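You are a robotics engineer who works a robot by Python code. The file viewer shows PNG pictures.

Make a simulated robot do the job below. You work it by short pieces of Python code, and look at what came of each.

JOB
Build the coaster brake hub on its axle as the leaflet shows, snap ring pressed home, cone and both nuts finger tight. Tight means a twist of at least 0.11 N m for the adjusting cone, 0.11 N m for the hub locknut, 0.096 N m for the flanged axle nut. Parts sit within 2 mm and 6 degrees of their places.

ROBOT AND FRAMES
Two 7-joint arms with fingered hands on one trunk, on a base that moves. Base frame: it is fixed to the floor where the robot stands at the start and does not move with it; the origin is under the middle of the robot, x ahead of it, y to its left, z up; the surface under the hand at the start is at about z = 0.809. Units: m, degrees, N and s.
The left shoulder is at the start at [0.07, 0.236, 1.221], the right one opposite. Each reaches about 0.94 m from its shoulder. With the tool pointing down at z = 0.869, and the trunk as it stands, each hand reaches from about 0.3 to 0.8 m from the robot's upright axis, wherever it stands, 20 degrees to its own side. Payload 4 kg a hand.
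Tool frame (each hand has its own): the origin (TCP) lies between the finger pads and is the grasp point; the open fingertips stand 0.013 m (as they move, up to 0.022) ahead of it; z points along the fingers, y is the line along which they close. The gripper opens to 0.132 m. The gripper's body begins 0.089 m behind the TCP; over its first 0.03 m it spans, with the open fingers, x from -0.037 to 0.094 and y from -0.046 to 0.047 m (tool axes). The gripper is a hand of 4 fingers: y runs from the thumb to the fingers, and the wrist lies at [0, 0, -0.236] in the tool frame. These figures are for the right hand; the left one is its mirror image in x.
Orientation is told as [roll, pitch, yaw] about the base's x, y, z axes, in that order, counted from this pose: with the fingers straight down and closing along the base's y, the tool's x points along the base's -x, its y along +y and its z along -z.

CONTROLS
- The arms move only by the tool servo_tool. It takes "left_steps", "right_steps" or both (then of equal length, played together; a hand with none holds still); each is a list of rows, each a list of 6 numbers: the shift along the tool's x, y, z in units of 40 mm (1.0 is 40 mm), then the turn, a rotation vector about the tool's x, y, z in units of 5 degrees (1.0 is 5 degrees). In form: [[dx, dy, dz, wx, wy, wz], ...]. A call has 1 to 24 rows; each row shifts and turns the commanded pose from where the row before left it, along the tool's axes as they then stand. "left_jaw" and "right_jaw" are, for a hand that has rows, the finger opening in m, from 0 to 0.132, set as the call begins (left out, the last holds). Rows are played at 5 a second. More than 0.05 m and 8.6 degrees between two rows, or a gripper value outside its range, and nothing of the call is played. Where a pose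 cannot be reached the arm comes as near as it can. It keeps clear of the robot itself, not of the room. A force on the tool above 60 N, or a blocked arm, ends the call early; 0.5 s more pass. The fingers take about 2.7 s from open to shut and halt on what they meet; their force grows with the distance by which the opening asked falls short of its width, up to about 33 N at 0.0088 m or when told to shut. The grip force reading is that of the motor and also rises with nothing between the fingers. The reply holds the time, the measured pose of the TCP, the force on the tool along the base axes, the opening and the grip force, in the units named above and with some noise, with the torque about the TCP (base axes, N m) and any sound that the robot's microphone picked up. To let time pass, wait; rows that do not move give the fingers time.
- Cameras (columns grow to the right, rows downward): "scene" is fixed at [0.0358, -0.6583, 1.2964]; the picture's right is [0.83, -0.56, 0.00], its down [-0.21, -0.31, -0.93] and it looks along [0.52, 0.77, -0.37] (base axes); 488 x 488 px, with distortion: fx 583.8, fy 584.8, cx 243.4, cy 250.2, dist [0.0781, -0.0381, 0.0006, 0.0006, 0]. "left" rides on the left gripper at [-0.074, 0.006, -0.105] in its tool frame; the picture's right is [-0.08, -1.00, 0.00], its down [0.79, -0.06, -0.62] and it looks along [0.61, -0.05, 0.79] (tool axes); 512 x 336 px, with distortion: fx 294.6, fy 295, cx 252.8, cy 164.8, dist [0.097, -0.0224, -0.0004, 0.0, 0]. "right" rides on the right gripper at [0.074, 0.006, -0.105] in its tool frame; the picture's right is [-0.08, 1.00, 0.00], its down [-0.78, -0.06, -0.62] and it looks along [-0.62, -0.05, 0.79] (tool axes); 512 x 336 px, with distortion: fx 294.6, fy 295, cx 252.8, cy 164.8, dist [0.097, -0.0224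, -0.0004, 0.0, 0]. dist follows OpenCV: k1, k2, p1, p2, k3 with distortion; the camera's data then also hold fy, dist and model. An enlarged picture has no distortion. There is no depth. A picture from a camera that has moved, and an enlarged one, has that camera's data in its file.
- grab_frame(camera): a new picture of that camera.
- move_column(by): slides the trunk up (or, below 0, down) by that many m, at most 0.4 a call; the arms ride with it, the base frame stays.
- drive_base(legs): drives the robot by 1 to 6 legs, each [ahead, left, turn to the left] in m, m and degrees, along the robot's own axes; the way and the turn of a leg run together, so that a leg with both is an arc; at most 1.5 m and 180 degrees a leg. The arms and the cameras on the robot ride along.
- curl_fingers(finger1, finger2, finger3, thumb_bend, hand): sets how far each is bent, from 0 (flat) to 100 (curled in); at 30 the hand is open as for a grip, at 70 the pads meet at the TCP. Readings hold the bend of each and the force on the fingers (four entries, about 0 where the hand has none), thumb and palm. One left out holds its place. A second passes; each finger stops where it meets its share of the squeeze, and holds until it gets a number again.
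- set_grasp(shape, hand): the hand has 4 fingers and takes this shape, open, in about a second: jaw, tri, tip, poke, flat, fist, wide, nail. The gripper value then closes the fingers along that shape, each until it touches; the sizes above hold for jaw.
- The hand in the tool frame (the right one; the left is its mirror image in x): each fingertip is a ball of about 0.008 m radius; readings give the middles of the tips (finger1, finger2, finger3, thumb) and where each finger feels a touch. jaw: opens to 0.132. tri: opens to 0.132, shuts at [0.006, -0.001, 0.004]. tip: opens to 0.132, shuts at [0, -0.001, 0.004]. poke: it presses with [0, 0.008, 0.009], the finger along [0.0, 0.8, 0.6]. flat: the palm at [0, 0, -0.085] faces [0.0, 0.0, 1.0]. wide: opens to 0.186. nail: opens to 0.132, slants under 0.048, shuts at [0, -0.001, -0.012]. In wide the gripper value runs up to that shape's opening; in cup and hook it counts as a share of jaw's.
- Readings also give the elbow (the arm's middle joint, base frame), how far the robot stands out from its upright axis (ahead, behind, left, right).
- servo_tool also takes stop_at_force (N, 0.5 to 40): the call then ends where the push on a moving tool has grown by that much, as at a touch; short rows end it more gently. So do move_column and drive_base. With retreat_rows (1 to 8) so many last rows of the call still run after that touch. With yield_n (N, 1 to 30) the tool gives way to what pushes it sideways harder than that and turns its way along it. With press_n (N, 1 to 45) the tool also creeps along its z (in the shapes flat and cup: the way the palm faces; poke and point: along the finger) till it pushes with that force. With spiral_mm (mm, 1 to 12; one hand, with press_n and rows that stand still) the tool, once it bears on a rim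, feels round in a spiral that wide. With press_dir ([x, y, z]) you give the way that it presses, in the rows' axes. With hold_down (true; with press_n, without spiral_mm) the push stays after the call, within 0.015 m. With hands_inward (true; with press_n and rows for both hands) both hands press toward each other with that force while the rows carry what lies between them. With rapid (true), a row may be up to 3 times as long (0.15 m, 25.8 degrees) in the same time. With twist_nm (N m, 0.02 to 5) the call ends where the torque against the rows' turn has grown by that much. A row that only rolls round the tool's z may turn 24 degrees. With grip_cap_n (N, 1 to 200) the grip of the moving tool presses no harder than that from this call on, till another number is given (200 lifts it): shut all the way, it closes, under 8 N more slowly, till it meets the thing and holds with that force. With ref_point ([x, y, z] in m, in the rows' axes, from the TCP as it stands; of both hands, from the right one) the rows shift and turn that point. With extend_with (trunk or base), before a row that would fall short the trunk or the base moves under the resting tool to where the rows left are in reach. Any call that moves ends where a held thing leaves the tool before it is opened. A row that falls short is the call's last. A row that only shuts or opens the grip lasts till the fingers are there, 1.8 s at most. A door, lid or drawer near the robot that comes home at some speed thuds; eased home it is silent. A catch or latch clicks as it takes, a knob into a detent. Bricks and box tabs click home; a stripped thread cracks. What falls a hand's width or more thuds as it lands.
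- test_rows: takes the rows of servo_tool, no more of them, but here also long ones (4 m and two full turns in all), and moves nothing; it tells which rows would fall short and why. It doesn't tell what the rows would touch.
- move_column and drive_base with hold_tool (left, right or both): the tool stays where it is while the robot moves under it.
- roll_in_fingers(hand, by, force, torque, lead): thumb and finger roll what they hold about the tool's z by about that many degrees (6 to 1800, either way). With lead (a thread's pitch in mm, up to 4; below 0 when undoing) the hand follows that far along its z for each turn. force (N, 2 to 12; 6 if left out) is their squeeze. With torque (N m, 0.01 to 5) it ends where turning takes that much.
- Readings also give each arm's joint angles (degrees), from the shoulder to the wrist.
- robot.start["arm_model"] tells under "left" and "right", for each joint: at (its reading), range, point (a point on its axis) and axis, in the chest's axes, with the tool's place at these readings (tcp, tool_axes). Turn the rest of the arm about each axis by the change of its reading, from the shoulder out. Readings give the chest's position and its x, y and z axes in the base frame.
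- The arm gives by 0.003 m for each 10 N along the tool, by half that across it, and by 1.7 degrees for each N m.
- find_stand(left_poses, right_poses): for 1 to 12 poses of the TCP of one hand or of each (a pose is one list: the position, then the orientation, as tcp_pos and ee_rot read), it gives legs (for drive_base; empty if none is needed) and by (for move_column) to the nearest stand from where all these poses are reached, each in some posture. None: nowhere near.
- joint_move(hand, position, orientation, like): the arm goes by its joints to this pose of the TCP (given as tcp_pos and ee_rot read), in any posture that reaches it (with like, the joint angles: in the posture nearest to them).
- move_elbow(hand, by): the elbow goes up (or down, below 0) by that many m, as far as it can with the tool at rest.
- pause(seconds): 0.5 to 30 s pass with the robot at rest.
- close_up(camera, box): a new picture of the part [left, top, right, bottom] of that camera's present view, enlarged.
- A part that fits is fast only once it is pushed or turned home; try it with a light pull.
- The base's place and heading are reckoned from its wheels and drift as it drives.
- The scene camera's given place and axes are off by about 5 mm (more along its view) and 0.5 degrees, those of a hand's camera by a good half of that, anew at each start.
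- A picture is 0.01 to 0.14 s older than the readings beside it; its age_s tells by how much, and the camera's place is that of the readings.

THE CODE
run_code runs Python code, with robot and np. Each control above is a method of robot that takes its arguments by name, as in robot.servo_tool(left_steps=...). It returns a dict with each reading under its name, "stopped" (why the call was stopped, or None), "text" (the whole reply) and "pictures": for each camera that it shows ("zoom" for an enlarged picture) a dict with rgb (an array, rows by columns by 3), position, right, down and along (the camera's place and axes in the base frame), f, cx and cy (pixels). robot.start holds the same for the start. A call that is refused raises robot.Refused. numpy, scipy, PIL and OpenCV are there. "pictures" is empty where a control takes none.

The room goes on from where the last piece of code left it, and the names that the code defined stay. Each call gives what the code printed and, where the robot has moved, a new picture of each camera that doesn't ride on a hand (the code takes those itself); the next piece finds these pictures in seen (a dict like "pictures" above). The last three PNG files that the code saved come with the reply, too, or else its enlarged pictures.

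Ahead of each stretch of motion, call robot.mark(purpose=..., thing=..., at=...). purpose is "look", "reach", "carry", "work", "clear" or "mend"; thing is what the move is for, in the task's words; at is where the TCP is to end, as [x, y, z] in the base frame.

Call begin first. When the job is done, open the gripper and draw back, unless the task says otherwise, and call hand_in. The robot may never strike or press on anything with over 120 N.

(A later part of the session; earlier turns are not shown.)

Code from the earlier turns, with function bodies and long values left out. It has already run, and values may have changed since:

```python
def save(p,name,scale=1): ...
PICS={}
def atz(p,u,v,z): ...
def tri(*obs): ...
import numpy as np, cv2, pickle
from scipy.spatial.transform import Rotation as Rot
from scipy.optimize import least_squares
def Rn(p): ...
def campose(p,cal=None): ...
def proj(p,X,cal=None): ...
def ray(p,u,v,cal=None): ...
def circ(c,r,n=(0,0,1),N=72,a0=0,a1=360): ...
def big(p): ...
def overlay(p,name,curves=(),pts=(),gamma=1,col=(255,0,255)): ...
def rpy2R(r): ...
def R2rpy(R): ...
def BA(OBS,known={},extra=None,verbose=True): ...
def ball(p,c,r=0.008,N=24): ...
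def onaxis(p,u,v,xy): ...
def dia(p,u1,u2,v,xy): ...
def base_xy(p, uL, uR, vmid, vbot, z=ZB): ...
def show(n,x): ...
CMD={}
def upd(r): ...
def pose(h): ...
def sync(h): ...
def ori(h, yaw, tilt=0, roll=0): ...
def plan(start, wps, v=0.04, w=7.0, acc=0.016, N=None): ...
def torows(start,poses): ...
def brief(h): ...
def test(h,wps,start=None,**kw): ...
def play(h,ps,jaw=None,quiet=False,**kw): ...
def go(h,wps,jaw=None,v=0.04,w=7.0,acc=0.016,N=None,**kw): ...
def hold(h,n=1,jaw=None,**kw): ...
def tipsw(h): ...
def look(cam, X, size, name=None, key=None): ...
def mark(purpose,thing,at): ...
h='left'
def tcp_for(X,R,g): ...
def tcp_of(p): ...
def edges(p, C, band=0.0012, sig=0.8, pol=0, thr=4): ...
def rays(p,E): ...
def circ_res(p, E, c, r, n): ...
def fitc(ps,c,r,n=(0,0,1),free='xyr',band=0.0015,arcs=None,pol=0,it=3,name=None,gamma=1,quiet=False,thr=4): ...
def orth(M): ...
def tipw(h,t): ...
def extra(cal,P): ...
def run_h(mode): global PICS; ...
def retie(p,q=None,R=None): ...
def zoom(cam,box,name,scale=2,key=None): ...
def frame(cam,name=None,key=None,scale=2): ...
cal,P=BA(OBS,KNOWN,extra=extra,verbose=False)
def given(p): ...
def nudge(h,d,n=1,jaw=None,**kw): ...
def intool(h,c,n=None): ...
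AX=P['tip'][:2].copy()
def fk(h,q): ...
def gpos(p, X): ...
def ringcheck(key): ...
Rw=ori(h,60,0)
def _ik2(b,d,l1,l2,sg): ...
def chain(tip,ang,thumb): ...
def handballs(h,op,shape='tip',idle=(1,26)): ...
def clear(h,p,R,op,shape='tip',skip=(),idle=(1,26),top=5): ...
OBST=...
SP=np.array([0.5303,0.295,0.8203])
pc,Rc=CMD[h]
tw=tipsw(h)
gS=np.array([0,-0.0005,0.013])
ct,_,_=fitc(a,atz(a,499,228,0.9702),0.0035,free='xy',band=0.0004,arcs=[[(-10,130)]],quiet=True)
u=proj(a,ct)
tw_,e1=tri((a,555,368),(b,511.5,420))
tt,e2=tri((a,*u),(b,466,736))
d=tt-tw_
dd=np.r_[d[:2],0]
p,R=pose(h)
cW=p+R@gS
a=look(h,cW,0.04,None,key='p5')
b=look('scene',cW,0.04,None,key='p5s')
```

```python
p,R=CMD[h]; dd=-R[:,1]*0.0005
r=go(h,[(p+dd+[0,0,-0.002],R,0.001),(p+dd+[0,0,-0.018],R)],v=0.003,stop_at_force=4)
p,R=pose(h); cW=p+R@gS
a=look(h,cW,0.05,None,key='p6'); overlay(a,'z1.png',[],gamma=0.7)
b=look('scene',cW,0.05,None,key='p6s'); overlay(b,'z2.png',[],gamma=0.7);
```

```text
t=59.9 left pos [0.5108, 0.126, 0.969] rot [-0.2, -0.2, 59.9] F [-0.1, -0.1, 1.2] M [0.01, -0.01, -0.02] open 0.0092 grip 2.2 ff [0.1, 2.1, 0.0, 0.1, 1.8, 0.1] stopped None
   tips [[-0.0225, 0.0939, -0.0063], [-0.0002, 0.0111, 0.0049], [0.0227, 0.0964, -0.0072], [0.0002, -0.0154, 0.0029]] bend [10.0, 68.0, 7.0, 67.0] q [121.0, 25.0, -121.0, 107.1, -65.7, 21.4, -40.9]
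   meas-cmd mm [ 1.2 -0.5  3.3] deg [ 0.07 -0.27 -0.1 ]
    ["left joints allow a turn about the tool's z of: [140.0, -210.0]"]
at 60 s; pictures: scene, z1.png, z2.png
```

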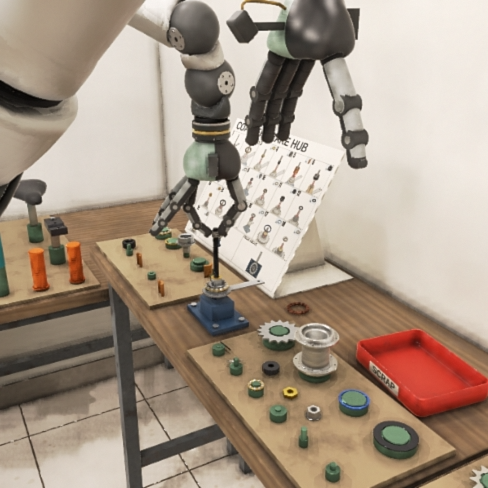

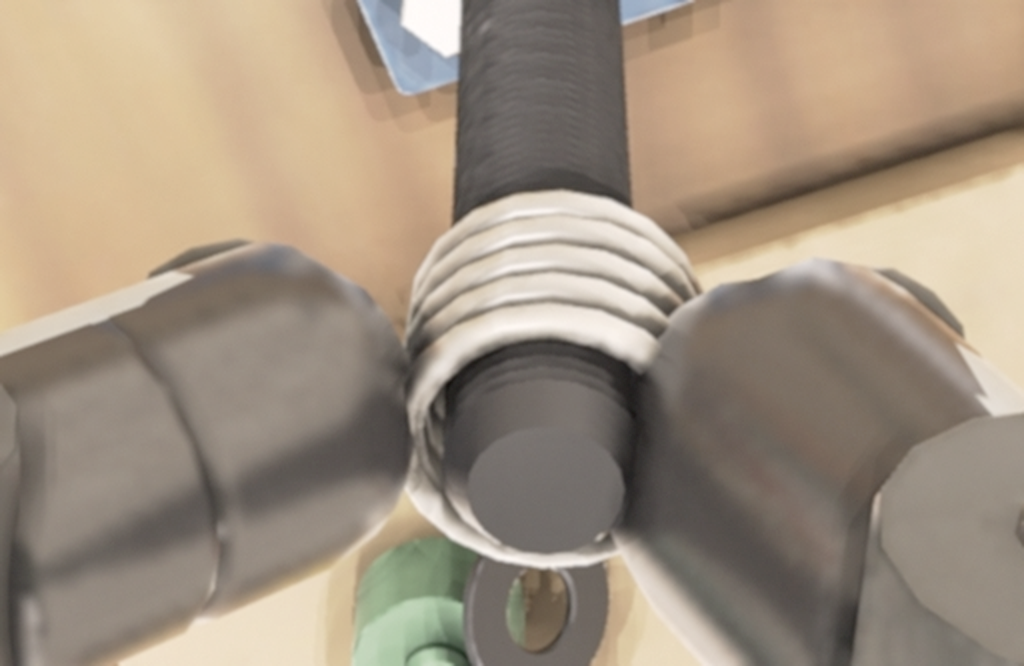

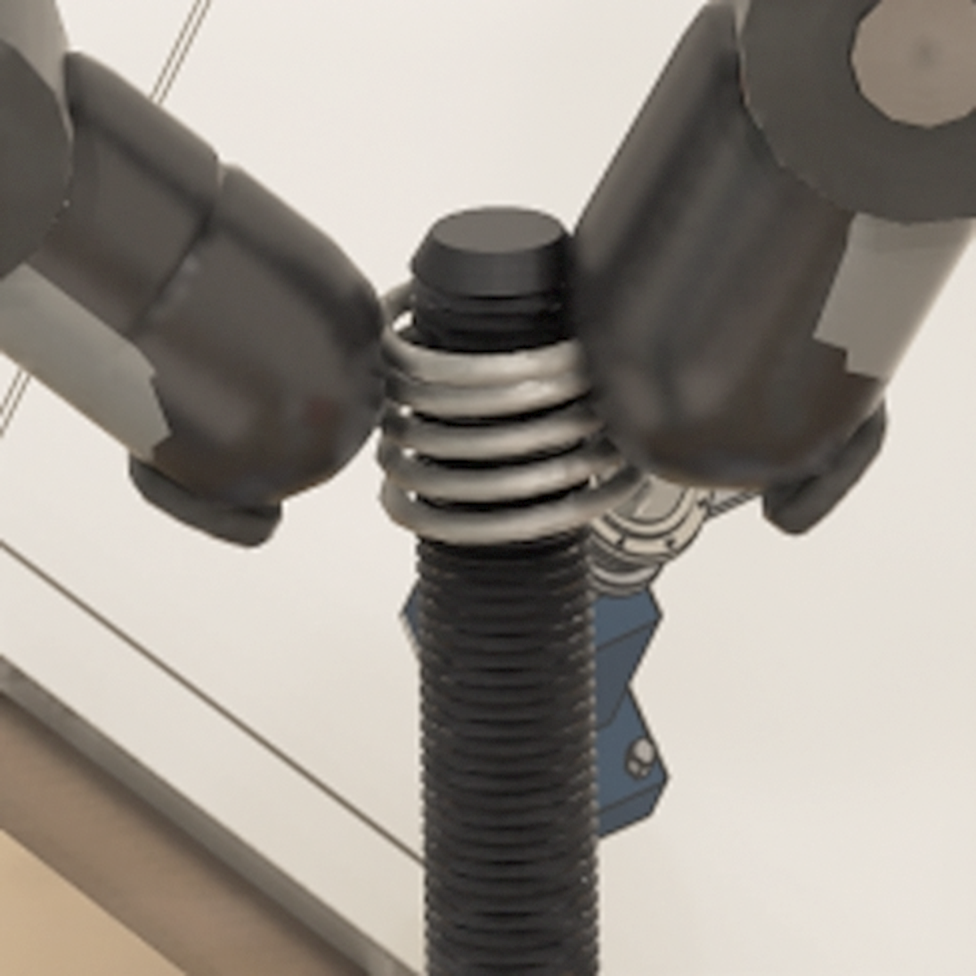

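```python
p,R=CMD[h]; off=pose(h)[0]-p
r=go(h,[(p+[0,0,-0.0725],R)],v=0.011,yield_n=1.5)
b=look('scene',np.r_[AX,0.885],0.06,'z2.png')
```

```text
t=61.8 left pos [0.5119, 0.1268, 0.8966] rot [-0.2, -0.1, 59.9] F [-0.2, 0.2, -1.0] M [0.01, 0.02, -0.03] open 0.0092 grip 2.2 ff [0.1, 1.9, 0.1, 0.0, 2.0, 0.1] stopped None
   tips [[-0.0225, 0.0939, -0.0063], [-0.0002, 0.0111, 0.0049], [0.0227, 0.0964, -0.0072], [0.0002, -0.0154, 0.0029]] bend [10.0, 68.0, 7.0, 67.0] q [112.9, 24.0, -123.6, 105.8, -61.6, 13.4, -41.0]
   meas-cmd mm [0. 0. 0.] deg [0. 0. 0.]
    ["left joints allow a turn about the tool's z of: [140.0, -220.0]"]
at 62 s; pictures: scene, z2.png
```

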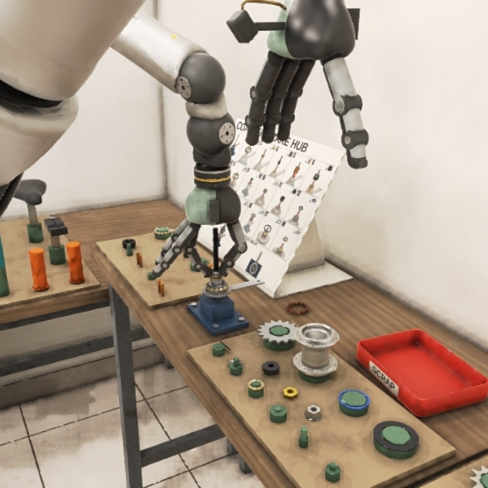

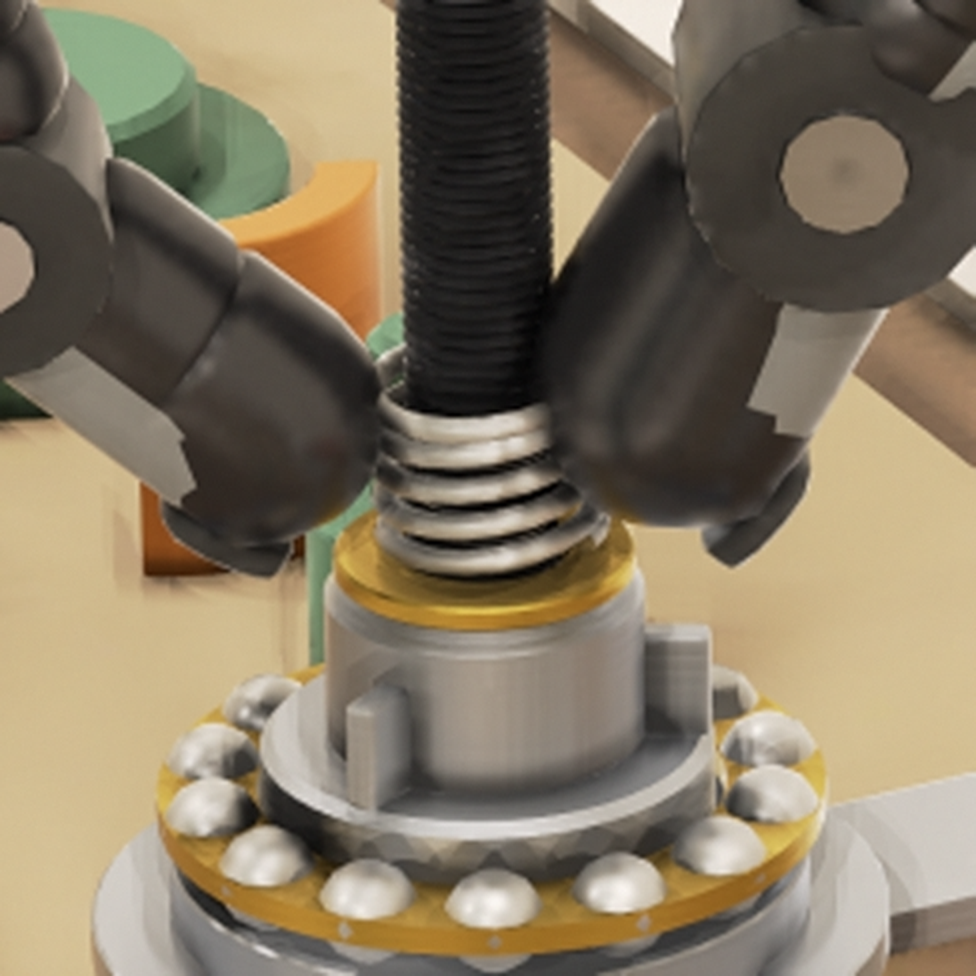

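```python
OBST.pop('spring')
shA=[atz(PICS['lC'],u,v,0.8358) for u,v in ((487,390),(641,426))]; print(shA)
def chordpose(c1,c2):
    m=(c1+c2)/2; t=(c1-c2); return m,np.degrees(np.arctan2(t[1],t[0]))-90
mA,yA=chordpose(*shA); print(mA,yA)
RA=ori(h,yA); g=np.array([0,-0.0005,0.0042])
GA=np.r_[mA[:2]+0.0015*np.array([np.cos(np.radians(yA)),np.sin(np.radians(yA))]),0.832]
print(clear(h,tcp_for(GA,RA,g),RA,0.034,skip=('shA1','shA2','shA3')))
mark('clear','spring',[0.51,0.14,0.995])
hold(h,2,jaw=0.034,grip_cap_n=3)
mark('reach','brake shoe',tcp_for(GA,RA,g))
p,R=CMD[h]
go(h,[(p+[0,0,0.105],R,0.018),([0.475,0.235,0.985],ori(h,10),0.05),(tcp_for(GA+[0,0,0.025],RA,g),RA)],v=0.035)
tw=tipsw(h); print('pinch mid',(tw[1]+tw[3])/2)
a=look(h,GA,0.07,None,key='a1'); overlay(a,'z1.png',[],shA,gamma=0.8)
b=look('scene',GA,0.09,None,key='a1s'); overlay(b,'z2.png',[ball(b,tw[1],0.008,48),ball(b,tw[3],0.009,48)],list(tw),gamma=0.7);
look('scene',np.r_[AX,0.88],0.06,'z3.png');
```

```text
[array([0.4671, 0.2619, 0.8358]), array([0.4636, 0.2388, 0.8358])]
[0.4654 0.2503 0.8358] -8.550867180884055
[('wpeg', np.float64(4.5), 'idle26'), ('board', np.float64(13.7), 'idle26'), ('plate', np.float64(31.6), 'th'), ('shB1', np.float64(33.3), 'idle1'), ('shB2', np.float64(40.7), 'idle1')]
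t=63.9 left pos [0.5119, 0.1271, 0.8965] rot [-0.2, -0.2, 59.9] F [-0.1, -0.1, -0.2] M [0.02, 0.01, 0.01] open 0.0327 grip 0.1 ff [0.0, 0.1, 0.0, 0.0, 0.0, 0.0] stopped None
   tips [[-0.0235, 0.0989, -0.0088], [-0.0008, 0.0253, 0.0052], [0.0232, 0.1016, -0.012], [0.0, -0.0268, 0.0038]] bend [4.0, 60.0, 2.0, 60.0] q [112.9, 24.0, -123.6, 105.8, -61.6, 13.3, -41.0]
   meas-cmd mm [ 0.   0.3 -0.1] deg [ 0.09 -0.05 -0.  ]
    ["left joints allow a turn about the tool's z of: [140.0, -220.0]"]
t=67.6 left pos [0.4649, 0.2525, 0.8595] rot [0.1, 0.2, -8.4] F [0.1, 0.4, 0.1] M [0.0, -0.01, -0.02] open 0.0327 grip 0.1 ff [0.0, 0.1, 0.1, 0.1, 0.0, 0.0] stopped None
   tips [[-0.0234, 0.0982, -0.0081], [-0.0008, 0.0253, 0.0052], [0.0232, 0.1016, -0.012], [0.0, -0.0268, 0.0038]] bend [4.0, 60.0, 2.0, 60.0] q [110.7, 45.3, -126.9, 115.9, -64.4, 3.7, -121.7]
   meas-cmd mm [-2.   1.9 -1.7] deg [0.13 0.18 0.15]
    ["left joints allow a turn about the tool's z of: [50.0, -290.0]"]
pinch mid [0.4652 0.2517 0.855 ]
at 68 s; pictures: scene, z1.png, z2.png, z3.png
```

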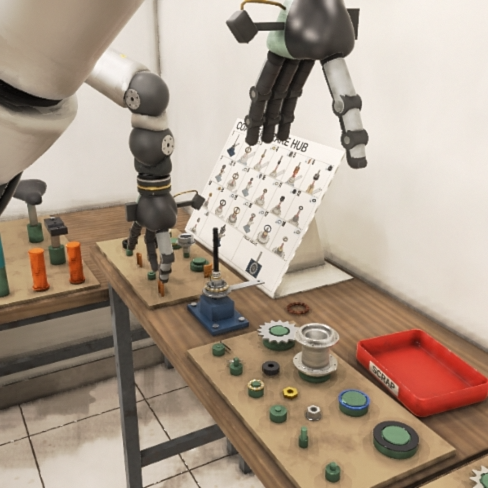

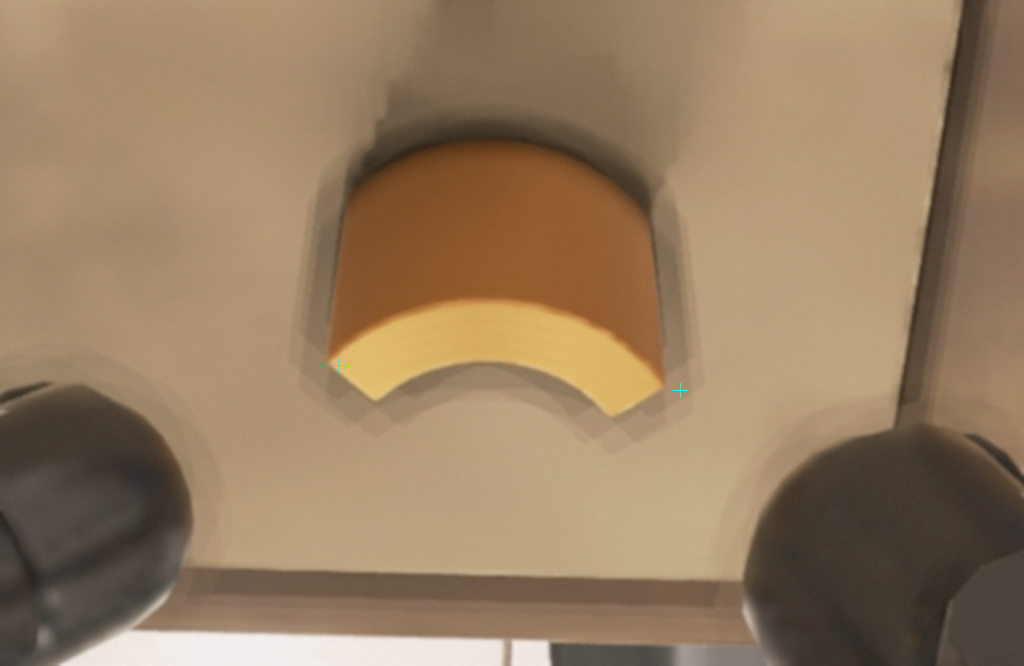

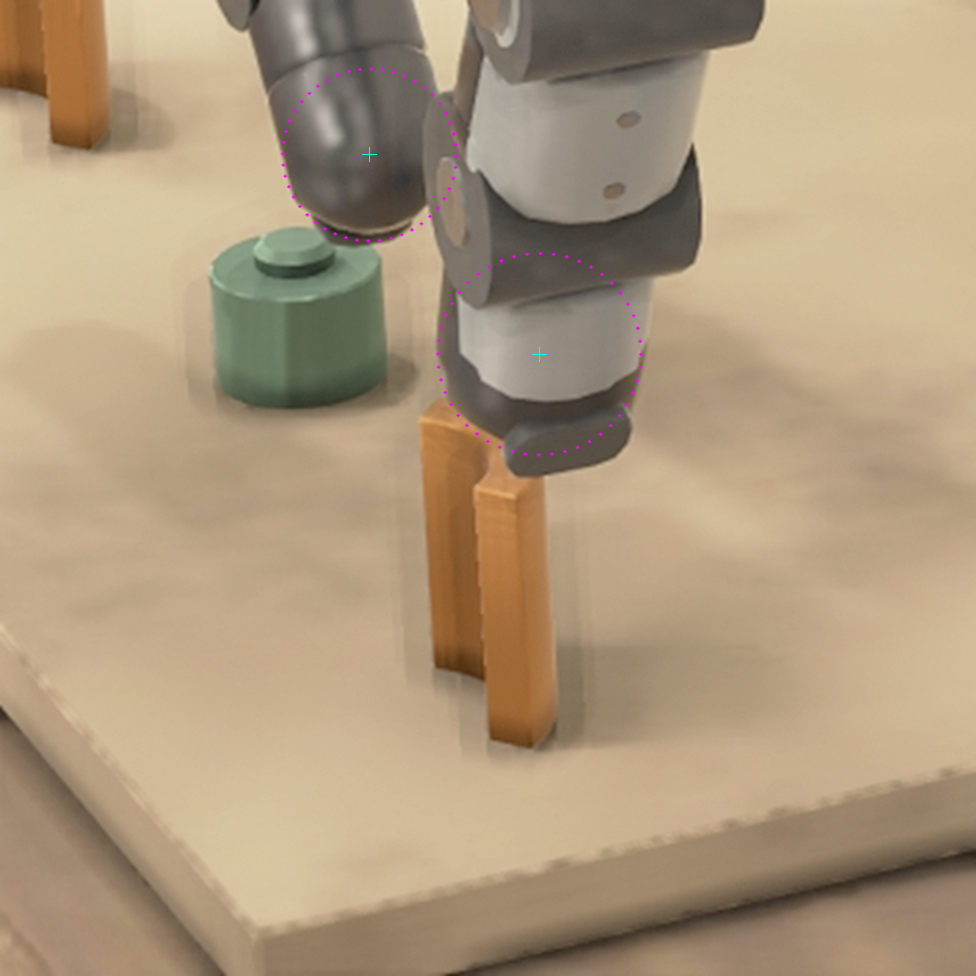

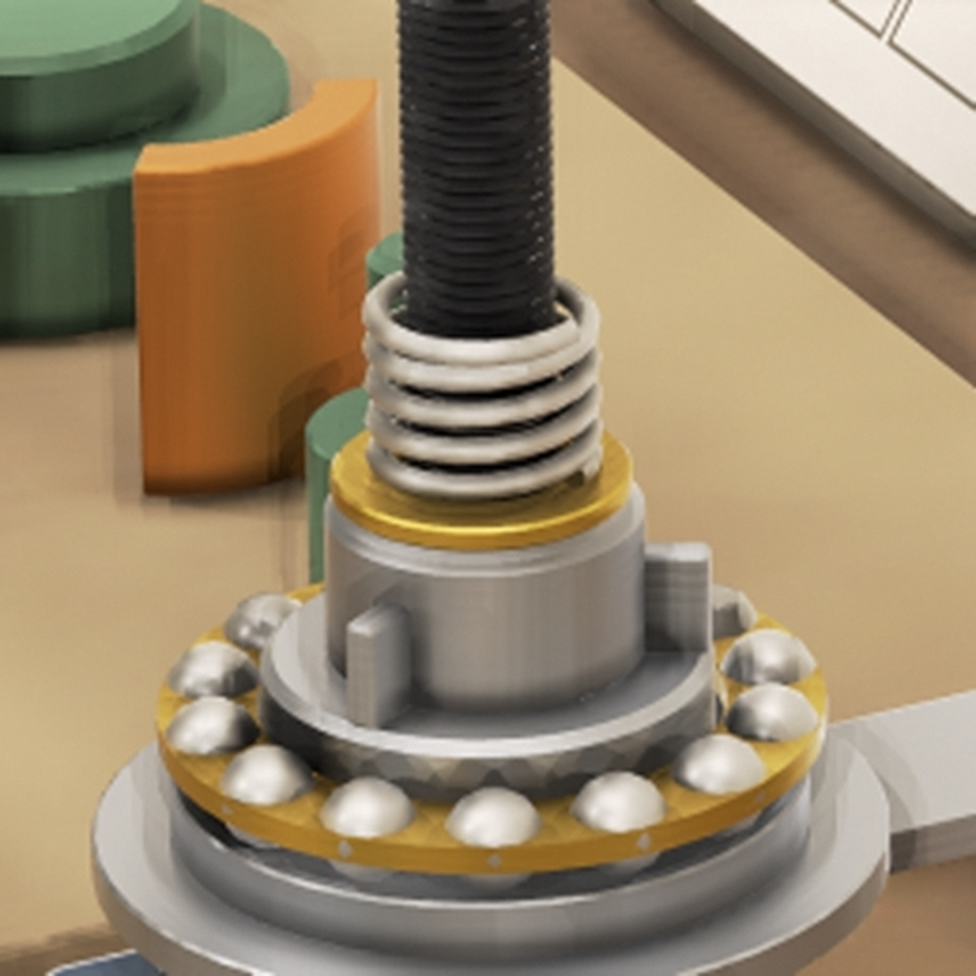

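```python
pts=[atz(a,u,v,0.8358) for u,v in ((329,361),(665,385),(376,402),(612,416),(495,299),(490,362))]
print(np.array(pts))
def circ3(p1,p2,p3):
    A=2*np.array([p2[:2]-p1[:2],p3[:2]-p1[:2]]); bb=[p2[:2]@p2[:2]-p1[:2]@p1[:2],p3[:2]@p3[:2]-p1[:2]@p1[:2]]; c=np.linalg.solve(A,bb); return c,np.linalg.norm(p1[:2]-c)
co,ro=circ3(pts[0],pts[1],pts[4]); ci,ri=circ3(pts[2],pts[3],pts[5]); print(co,ro,ci,ri)
print([np.degrees(np.arctan2(*(q[:2]-co)[::-1])).round(1) for q in pts],[np.linalg.norm(q[:2]-co).round(4) for q in pts])
print(chordpose(pts[0],pts[1]),np.linalg.norm(pts[0]-pts[1]))
print('bottom',onaxis(a,500,139,pts[4]), tri((a,612,416),(b,477,489)), tri((a,376,402),(b,420,422)))
```

```text
[[0.4675 0.2625 0.8358]
 [0.4641 0.2399 0.8358]
 [0.4641 0.2596 0.8358]
 [0.4619 0.2436 0.8358]
 [0.4713 0.2509 0.8358]
 [0.4666 0.2516 0.8358]]
[0.4569 0.2525] 0.014499866750973091 [0.4558 0.2526] 0.010839175578036802
[np.float64(43.4), np.float64(-60.5), np.float64(45.0), np.float64(-61.0), np.float64(-6.1), np.float64(-5.1)] [np.float64(0.0145), np.float64(0.0145), np.float64(0.0101), np.float64(0.0102), np.float64(0.0145), np.float64(0.0098)]
(array([0.4658, 0.2512, 0.8358]), np.float64(-8.530815631621024)) 0.02283980451737303
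bottom [0.4713 0.2507 0.8104] (array([0.4619, 0.2434, 0.8354]), [0.3, 0.3]) (array([0.4641, 0.2595, 0.8353]), [0.4, 0.4])
at 68 s; pictures: none, as the robot has not moved
```

```python
def shoe_curves(c,az,zt,R=None,H=0.0254):
    # c: centre of curvature (xy), az: direction of the convex side
    A=np.radians(az+np.linspace(-52,52,27)); e=np.c_[np.cos(A),np.sin(A),0*A]; C=np.r_[c[:2],zt]
    out=[C+0.0145*e,C+0.0102*e,C+0.0145*e-[0,0,H],C+0.0102*e-[0,0,H]]
    for i in (0,-1):
        out.append(np.linspace(C+0.0145*e[i],C+0.0102*e[i],6)); out.append(np.linspace(C+0.0145*e[i],C+0.0145*e[i]-[0,0,H],14))
    return out
def reachto(h,X,gt,v=0.008,via=0.5,**kw):
    # bring the tool point gt to X, both in the frame of the present reading
    p,R=pose(h); d=np.array(X)-(p+R@np.array(gt)); pc,Rc=CMD[h]; print('shift mm',(d*1000).round(1))
    return go(h,[(pc+d*[1,1,via],Rc,0.005),(pc+d,Rc)],v=v,**kw)
mA,yA=chordpose(pts[0],pts[1]); uA=np.array([np.cos(np.radians(yA)),np.sin(np.radians(yA)),0])
gP=np.array([0,0.0005,0.0045])
reachto(h,mA+0.001*uA-[0,0,0.0045],gP)
tw=tipsw(h); print('pinch mid',(tw[1]+tw[3])/2)
a=look(h,GA,0.06,None,key='a2'); overlay(a,'z1.png',shoe_curves(co,yA,0.8358),list(tw),gamma=0.8)
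b=look('scene',GA,0.07,None,key='a2s'); overlay(b,'z2.png',[ball(b,tw[1],0.008,48),ball(b,tw[3],0.009,48)],list(tw),gamma=0.7);
```

```text
shift mm [  1.8  -2.  -23.7]
t=68.9 left pos [0.468, 0.248, 0.837] rot [0.1, 0.2, -8.4] F [0.3, 0.6, -0.4] M [0.0, 0.01, 0.04] open 0.0327 grip 0.1 ff [0.1, 0.0, 0.1, 0.0, 0.0, 0.0] stopped None
   tips [[-0.0231, 0.0968, -0.0075], [-0.0008, 0.0253, 0.0052], [0.0232, 0.1016, -0.012], [0.0, -0.0268, 0.0038]] bend [5.0, 60.0, 2.0, 60.0] q [107.4, 44.0, -127.4, 114.0, -62.3, 1.5, -122.2]
   meas-cmd mm [-0.7 -0.6 -0.5] deg [0.13 0.18 0.15]
    ["left joints allow a turn about the tool's z of: [50.0, -300.0]"]
pinch mid [0.4683 0.2472 0.8325]
at 69 s; pictures: scene, z1.png, z2.png
```

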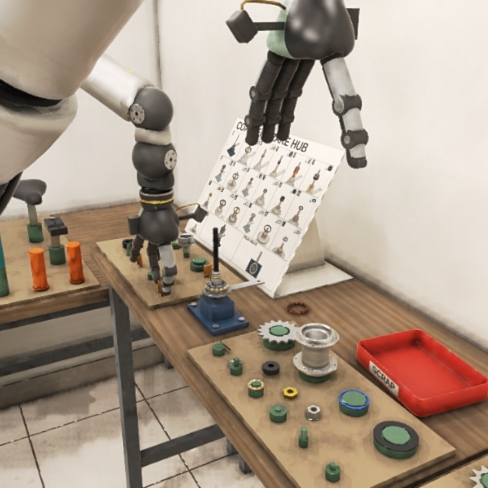

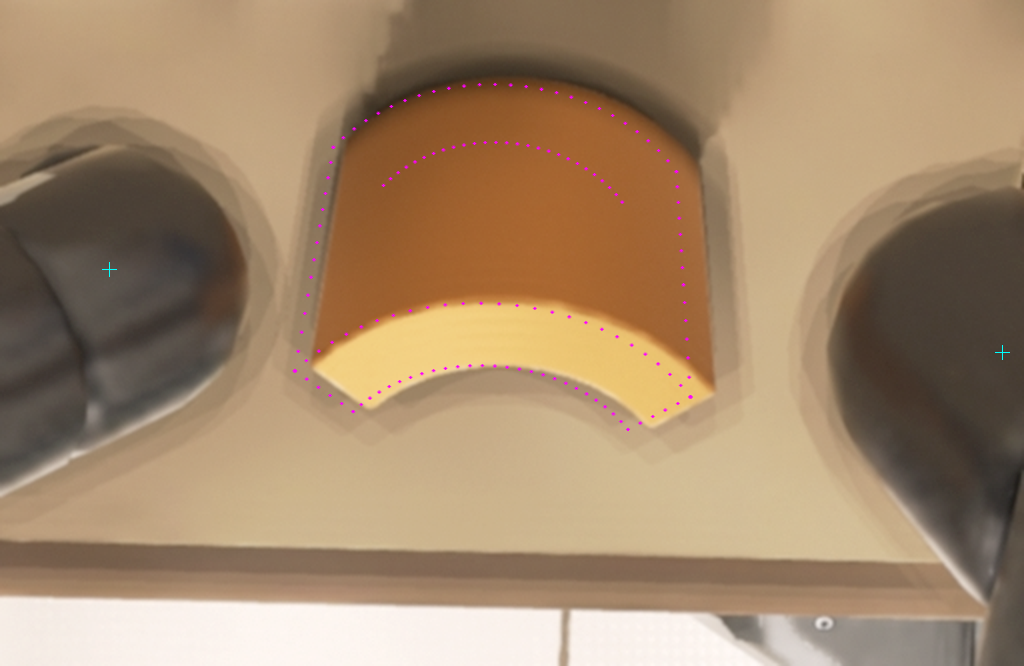

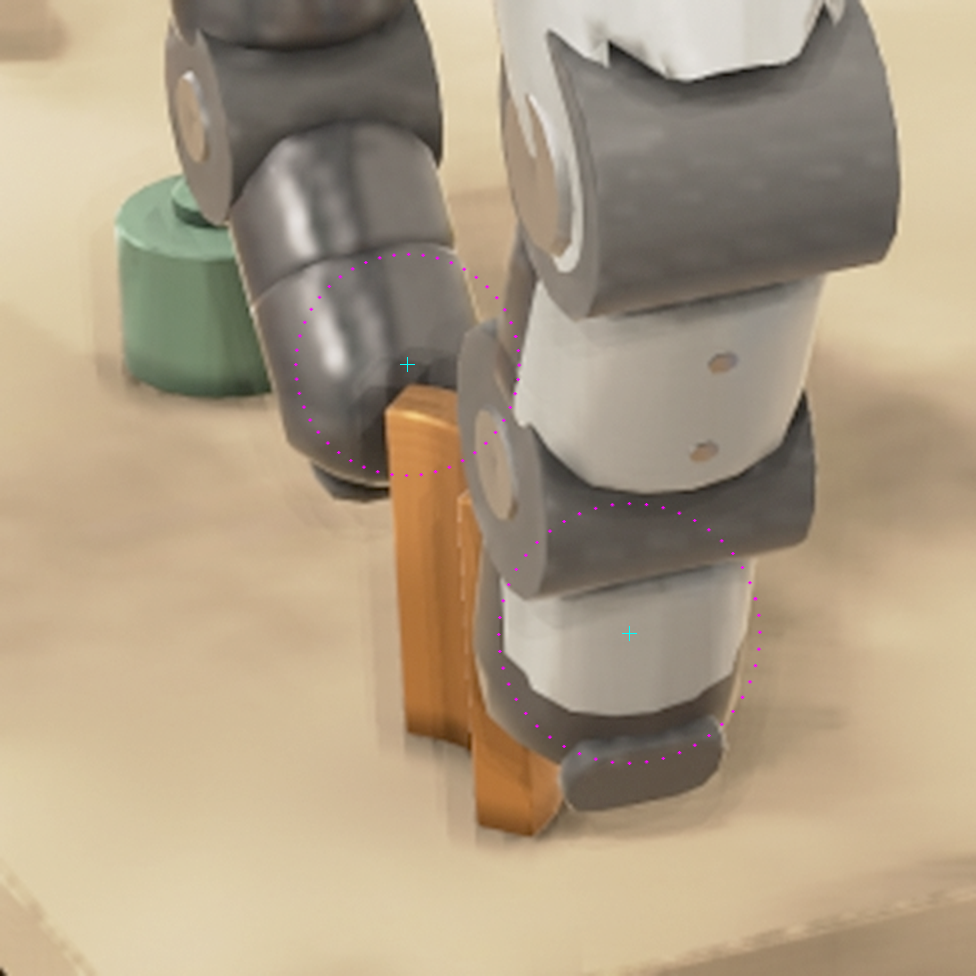

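```python
A52=np.radians(52)
SHP={'oL':[.0145*np.cos(A52),.0145*np.sin(A52),0],'oR':[.0145*np.cos(A52),-.0145*np.sin(A52),0],'iL':[.0102*np.cos(A52),.0102*np.sin(A52),0],'iR':[.0102*np.cos(A52),-.0102*np.sin(A52),0]}
for k in list(SHP): SHP[k+'b']=[SHP[k][0],SHP[k][1],-0.0254]
def shoe_model():
    A=np.radians(np.linspace(-52,52,27)); e=np.c_[np.cos(A),np.sin(A),0*A]; H=np.array([0,0,0.0254])
    out=[0.0145*e,0.0102*e,0.0145*e-H,0.0102*e-H]
    for i in (0,-1):
        out+= [np.linspace(0.0145*e[i],0.0102*e[i],6),np.linspace(0.0145*e[i],0.0145*e[i]-H,14),np.linspace(0.0102*e[i],0.0102*e[i]-H,14)]
    return out
def fit_shoe(obs,c0,az,tilt=False):
    # obs: (pic,name,u,v); 'L' is the end counter-clockwise from the convex side
    def up(x):
        R=Rot.from_euler('z',az+x[3],degrees=True).as_matrix()
        if tilt: R=R@Rot.from_rotvec(np.radians([x[4],x[5],0])).as_matrix()
        return np.array(c0)+x[:3]/1000,R
    def f(x):
        c,R=up(x); return np.concatenate([(proj(p,c+R@SHP[k])-[u,v])*np.linalg.norm(c-p['position'])/(p['f']*p['scale'])*1000 for p,k,u,v in obs])
    s=least_squares(f,np.zeros(6 if tilt else 4)); c,R=up(s.x)
    print('shoe centre',c,'az %.1f'%(az+s.x[3]),'tilt',s.x[4:].round(1),'res',np.abs(s.fun).max().round(2)); return c,R
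cS,RS=fit_shoe([(a,'oL',313,367),(a,'oR',715,393),(a,'iL',370,410),(a,'iR',651,428)],np.r_[co,0.8358],yA)
print('chord mid in tool',intool(h,cS+RS@[0.00893,0,0]))
pc,Rc=CMD[h]
play(h,[(pc+Rc[:,1]*0.0012,Rc)]*1,quiet=True)
hold(h,4,jaw=0.0,grip_cap_n=3)
tw=tipsw(h)
a=look(h,GA,0.06,None,key='a3'); overlay(a,'z1.png',[],list(tw),gamma=0.8)
b=look('scene',GA,0.07,'z2.png',key='a3s')
```

```text
shoe centre [0.4584 0.2511 0.8377] az -8.5 tilt [] res 0.06
chord mid in tool [ 0.001   0.0016 -0.0007]
t=71.2 left pos [0.4673, 0.2502, 0.8346] rot [0.1, 0.2, -8.4] F [-0.7, 0.6, 0.1] M [0.01, 0.02, 0.01] open 0.0179 grip 3.1 ff [0.0, 3.3, 0.1, 0.0, 3.4, 0.0] stopped None
   tips [[-0.0231, 0.0958, -0.0072], [-0.0002, 0.0171, 0.0049], [0.0217, 0.093, -0.006], [0.0001, -0.0191, 0.0041]] bend [7.0, 64.0, 11.0, 65.0] q [107.5, 44.2, -127.5, 114.0, -62.3, 1.5, -122.3]
   meas-cmd mm [-1.6  0.4 -2.9] deg [0.13 0.18 0.15]
    ["left joints allow a turn about the tool's z of: [50.0, -300.0]"]
at 71 s; pictures: scene, z1.png, z2.png
```

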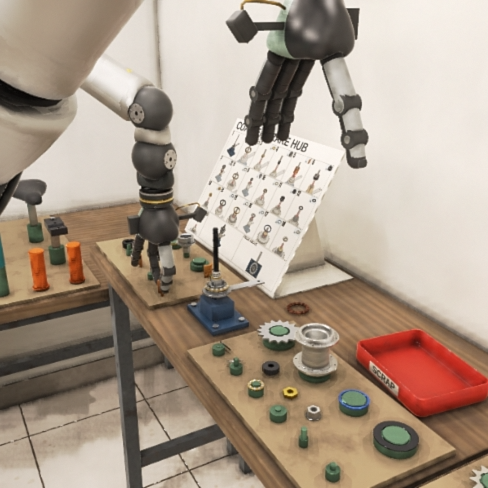

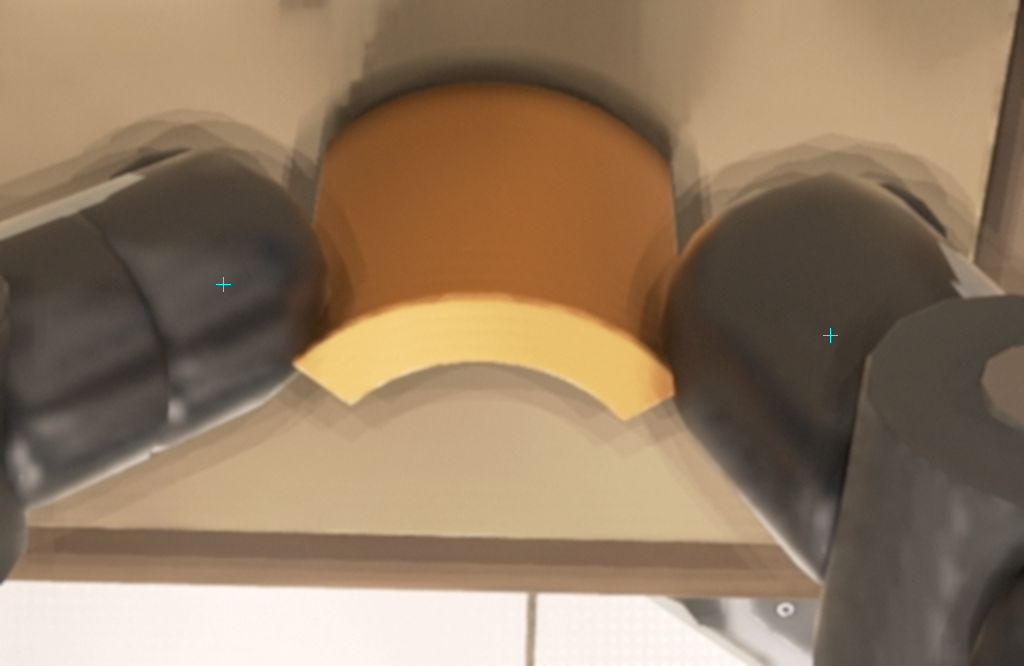

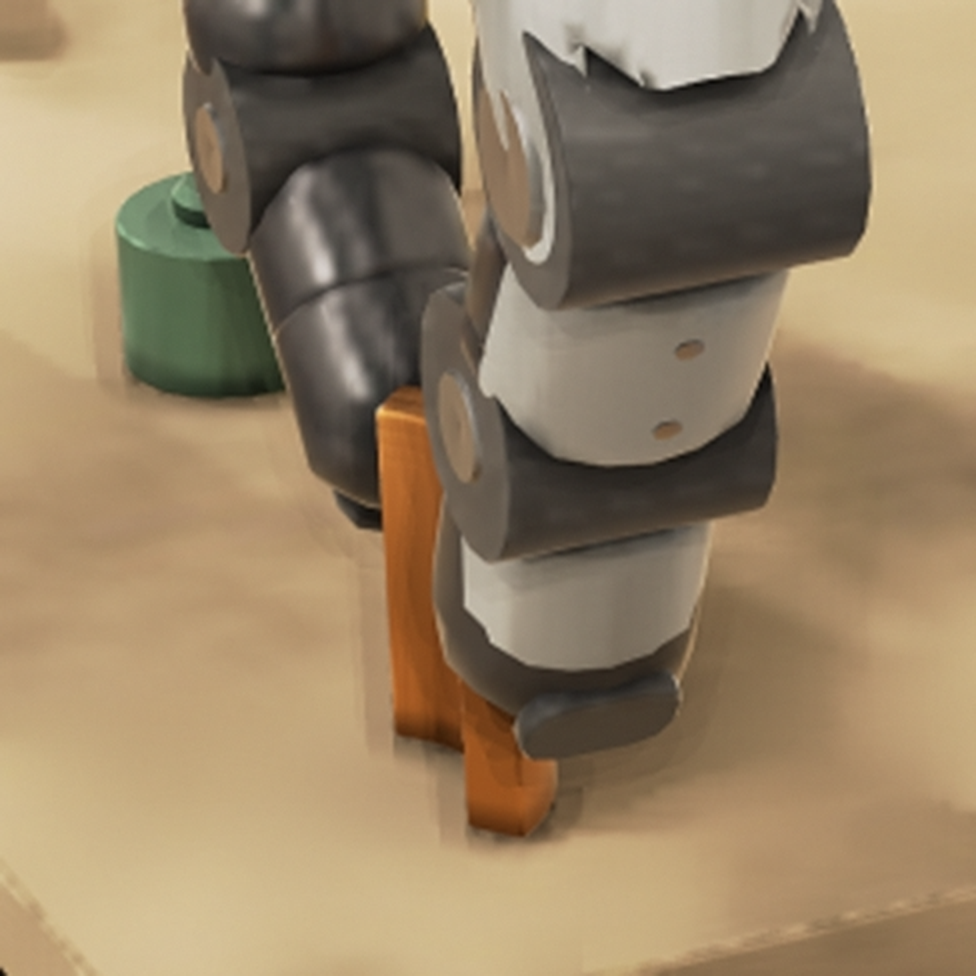

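```python
cS,RS=fit_shoe([(a,'oL',293,365),(a,'iL',351,405),(a,'iR',626,421),(a,'oLb',326,150),(a,'oRb',671,163)],np.r_[co,0.8358],yA,tilt=True)
p,R=pose(h); gSh=intool(h,cS); print(gSh)
gSh=np.array([0.0108,0.0010,-0.0003])
def uvec(az): return np.array([np.cos(np.radians(az)),np.sin(np.radians(az)),0])
PS=24.5; Rp=ori(h,PS)
tgt=np.r_[AX,0.8935]
mark('carry','brake shoe',tcp_for(tgt,Rp,gSh))
p,R=CMD[h]
go(h,[(p+[0,0,0.03],R,0.01,0.01),(p+[0.01,-0.015,0.14],ori(h,0),0.05),(tcp_for(tgt+0.008*uvec(PS)+[0,0,0.122],Rp,gSh),Rp,0.02),(tcp_for(tgt+0.003*uvec(PS)+[0,0,0.018],Rp,gSh),Rp,0,0.02)],v=0.035)
p,R=pose(h); cS=p+R@gSh
a=look(h,cS+0.008*uvec(PS)-[0,0,0.02],0.075,None,key='a4'); overlay(a,'z1.png',[],gamma=0.8)
b=look('scene',cS-[0,0,0.02],0.075,'z2.png',key='a4s')
```

```text
shoe centre [0.458  0.2524 0.8363] az -7.1 tilt [-0.1  1. ] res 0.14
[ 0.0095  0.0008 -0.0017]
t=72.6 left pos [0.4667, 0.2482, 0.8746] rot [0.0, 0.0, -8.1] F [1.2, 0.2, -0.5] M [0.02, -0.02, 0.01] open 0.0031 grip 0.0 ff [0.1, 0.1, 0.1, 0.1, 0.0, 0.0] stopped stopped in row 5 (left hand): the held thing left the tool; the commanded pose is now the measured one
   tips [[-0.0228, 0.1024, -0.0129], [-0.0001, 0.0108, 0.0057], [0.0228, 0.1023, -0.0115], [-0.0002, -0.0114, 0.0035]] bend [2.0, 68.0, 1.0, 69.0] q [111.5, 45.6, -124.7, 116.3, -66.6, 5.0, -120.8]
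   meas-cmd mm [0. 0. 0.] deg [0. 0. 0.]
    ["left joints allow a turn about the tool's z of: [50.0, -290.0]", 'stopped in row 5 (left hand): the held thing left the tool; the commanded pose is now the measured one']
at 73 s; pictures: scene, z1.png, z2.png
```

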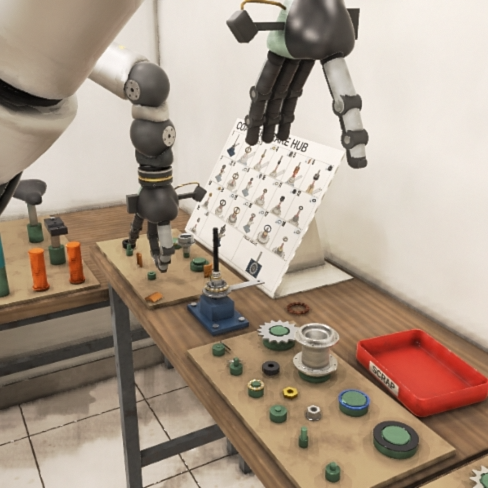

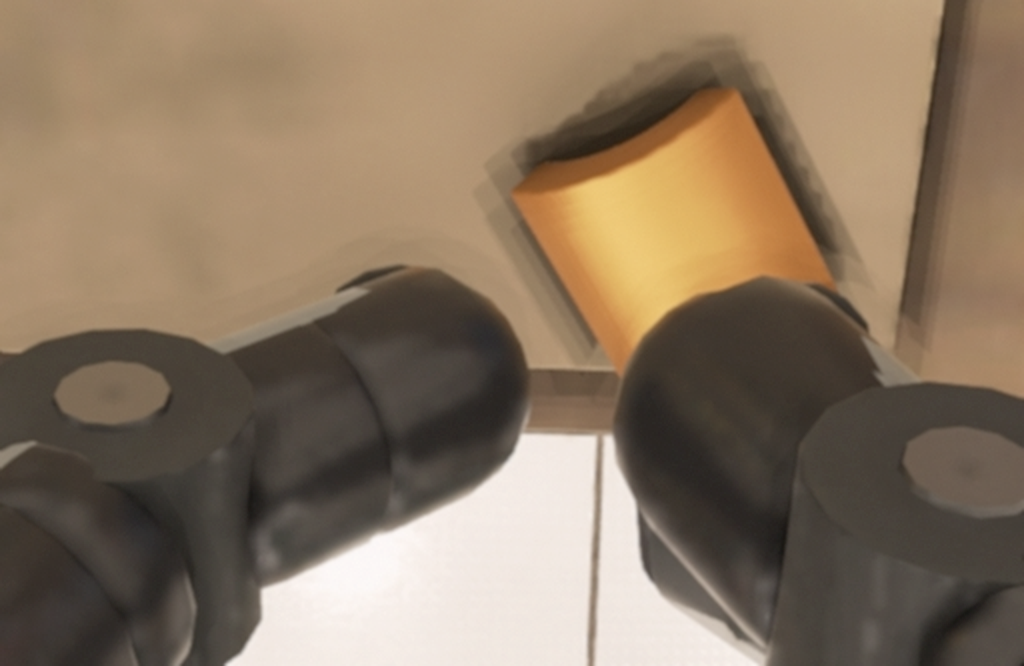

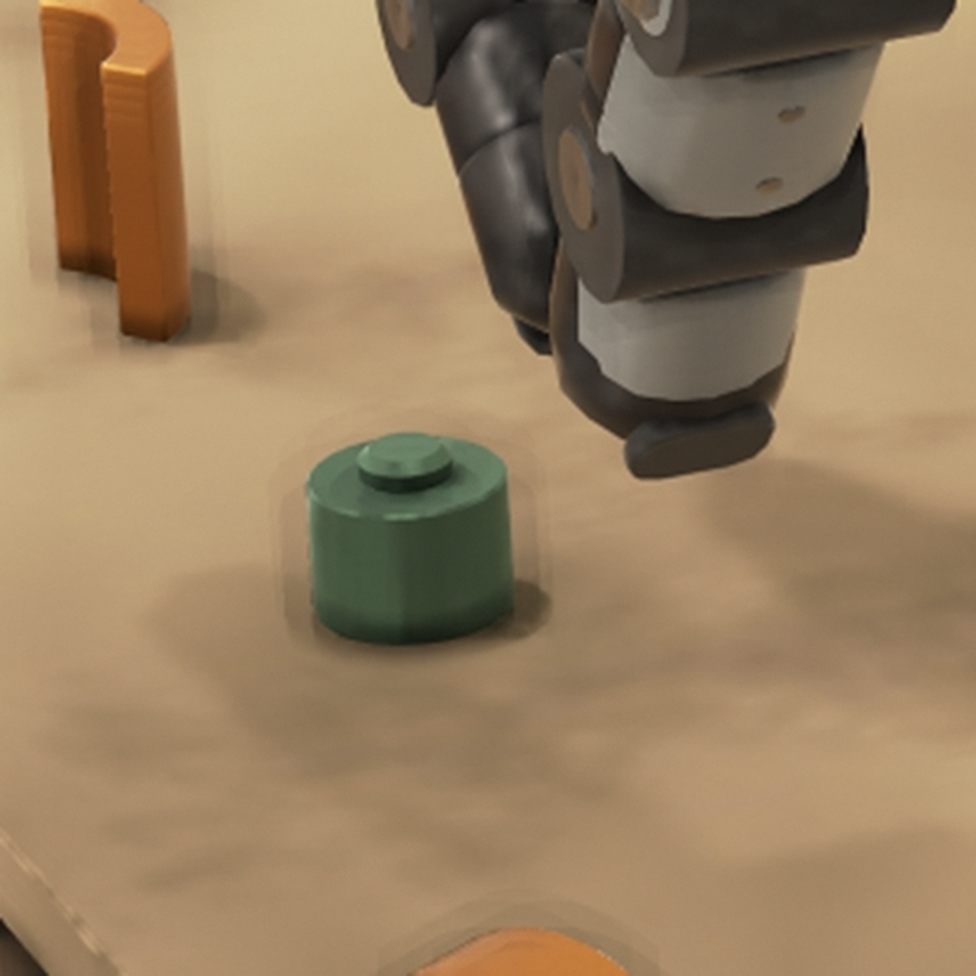

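```python
b=look('scene',[0.455,0.237,0.814],0.06,'z2.png',key='m1s')
a=look(h,[0.455,0.237,0.814],0.07,'z1.png',key='m1')
```

```text
at 73 s; pictures: z2.png, z1.png
```

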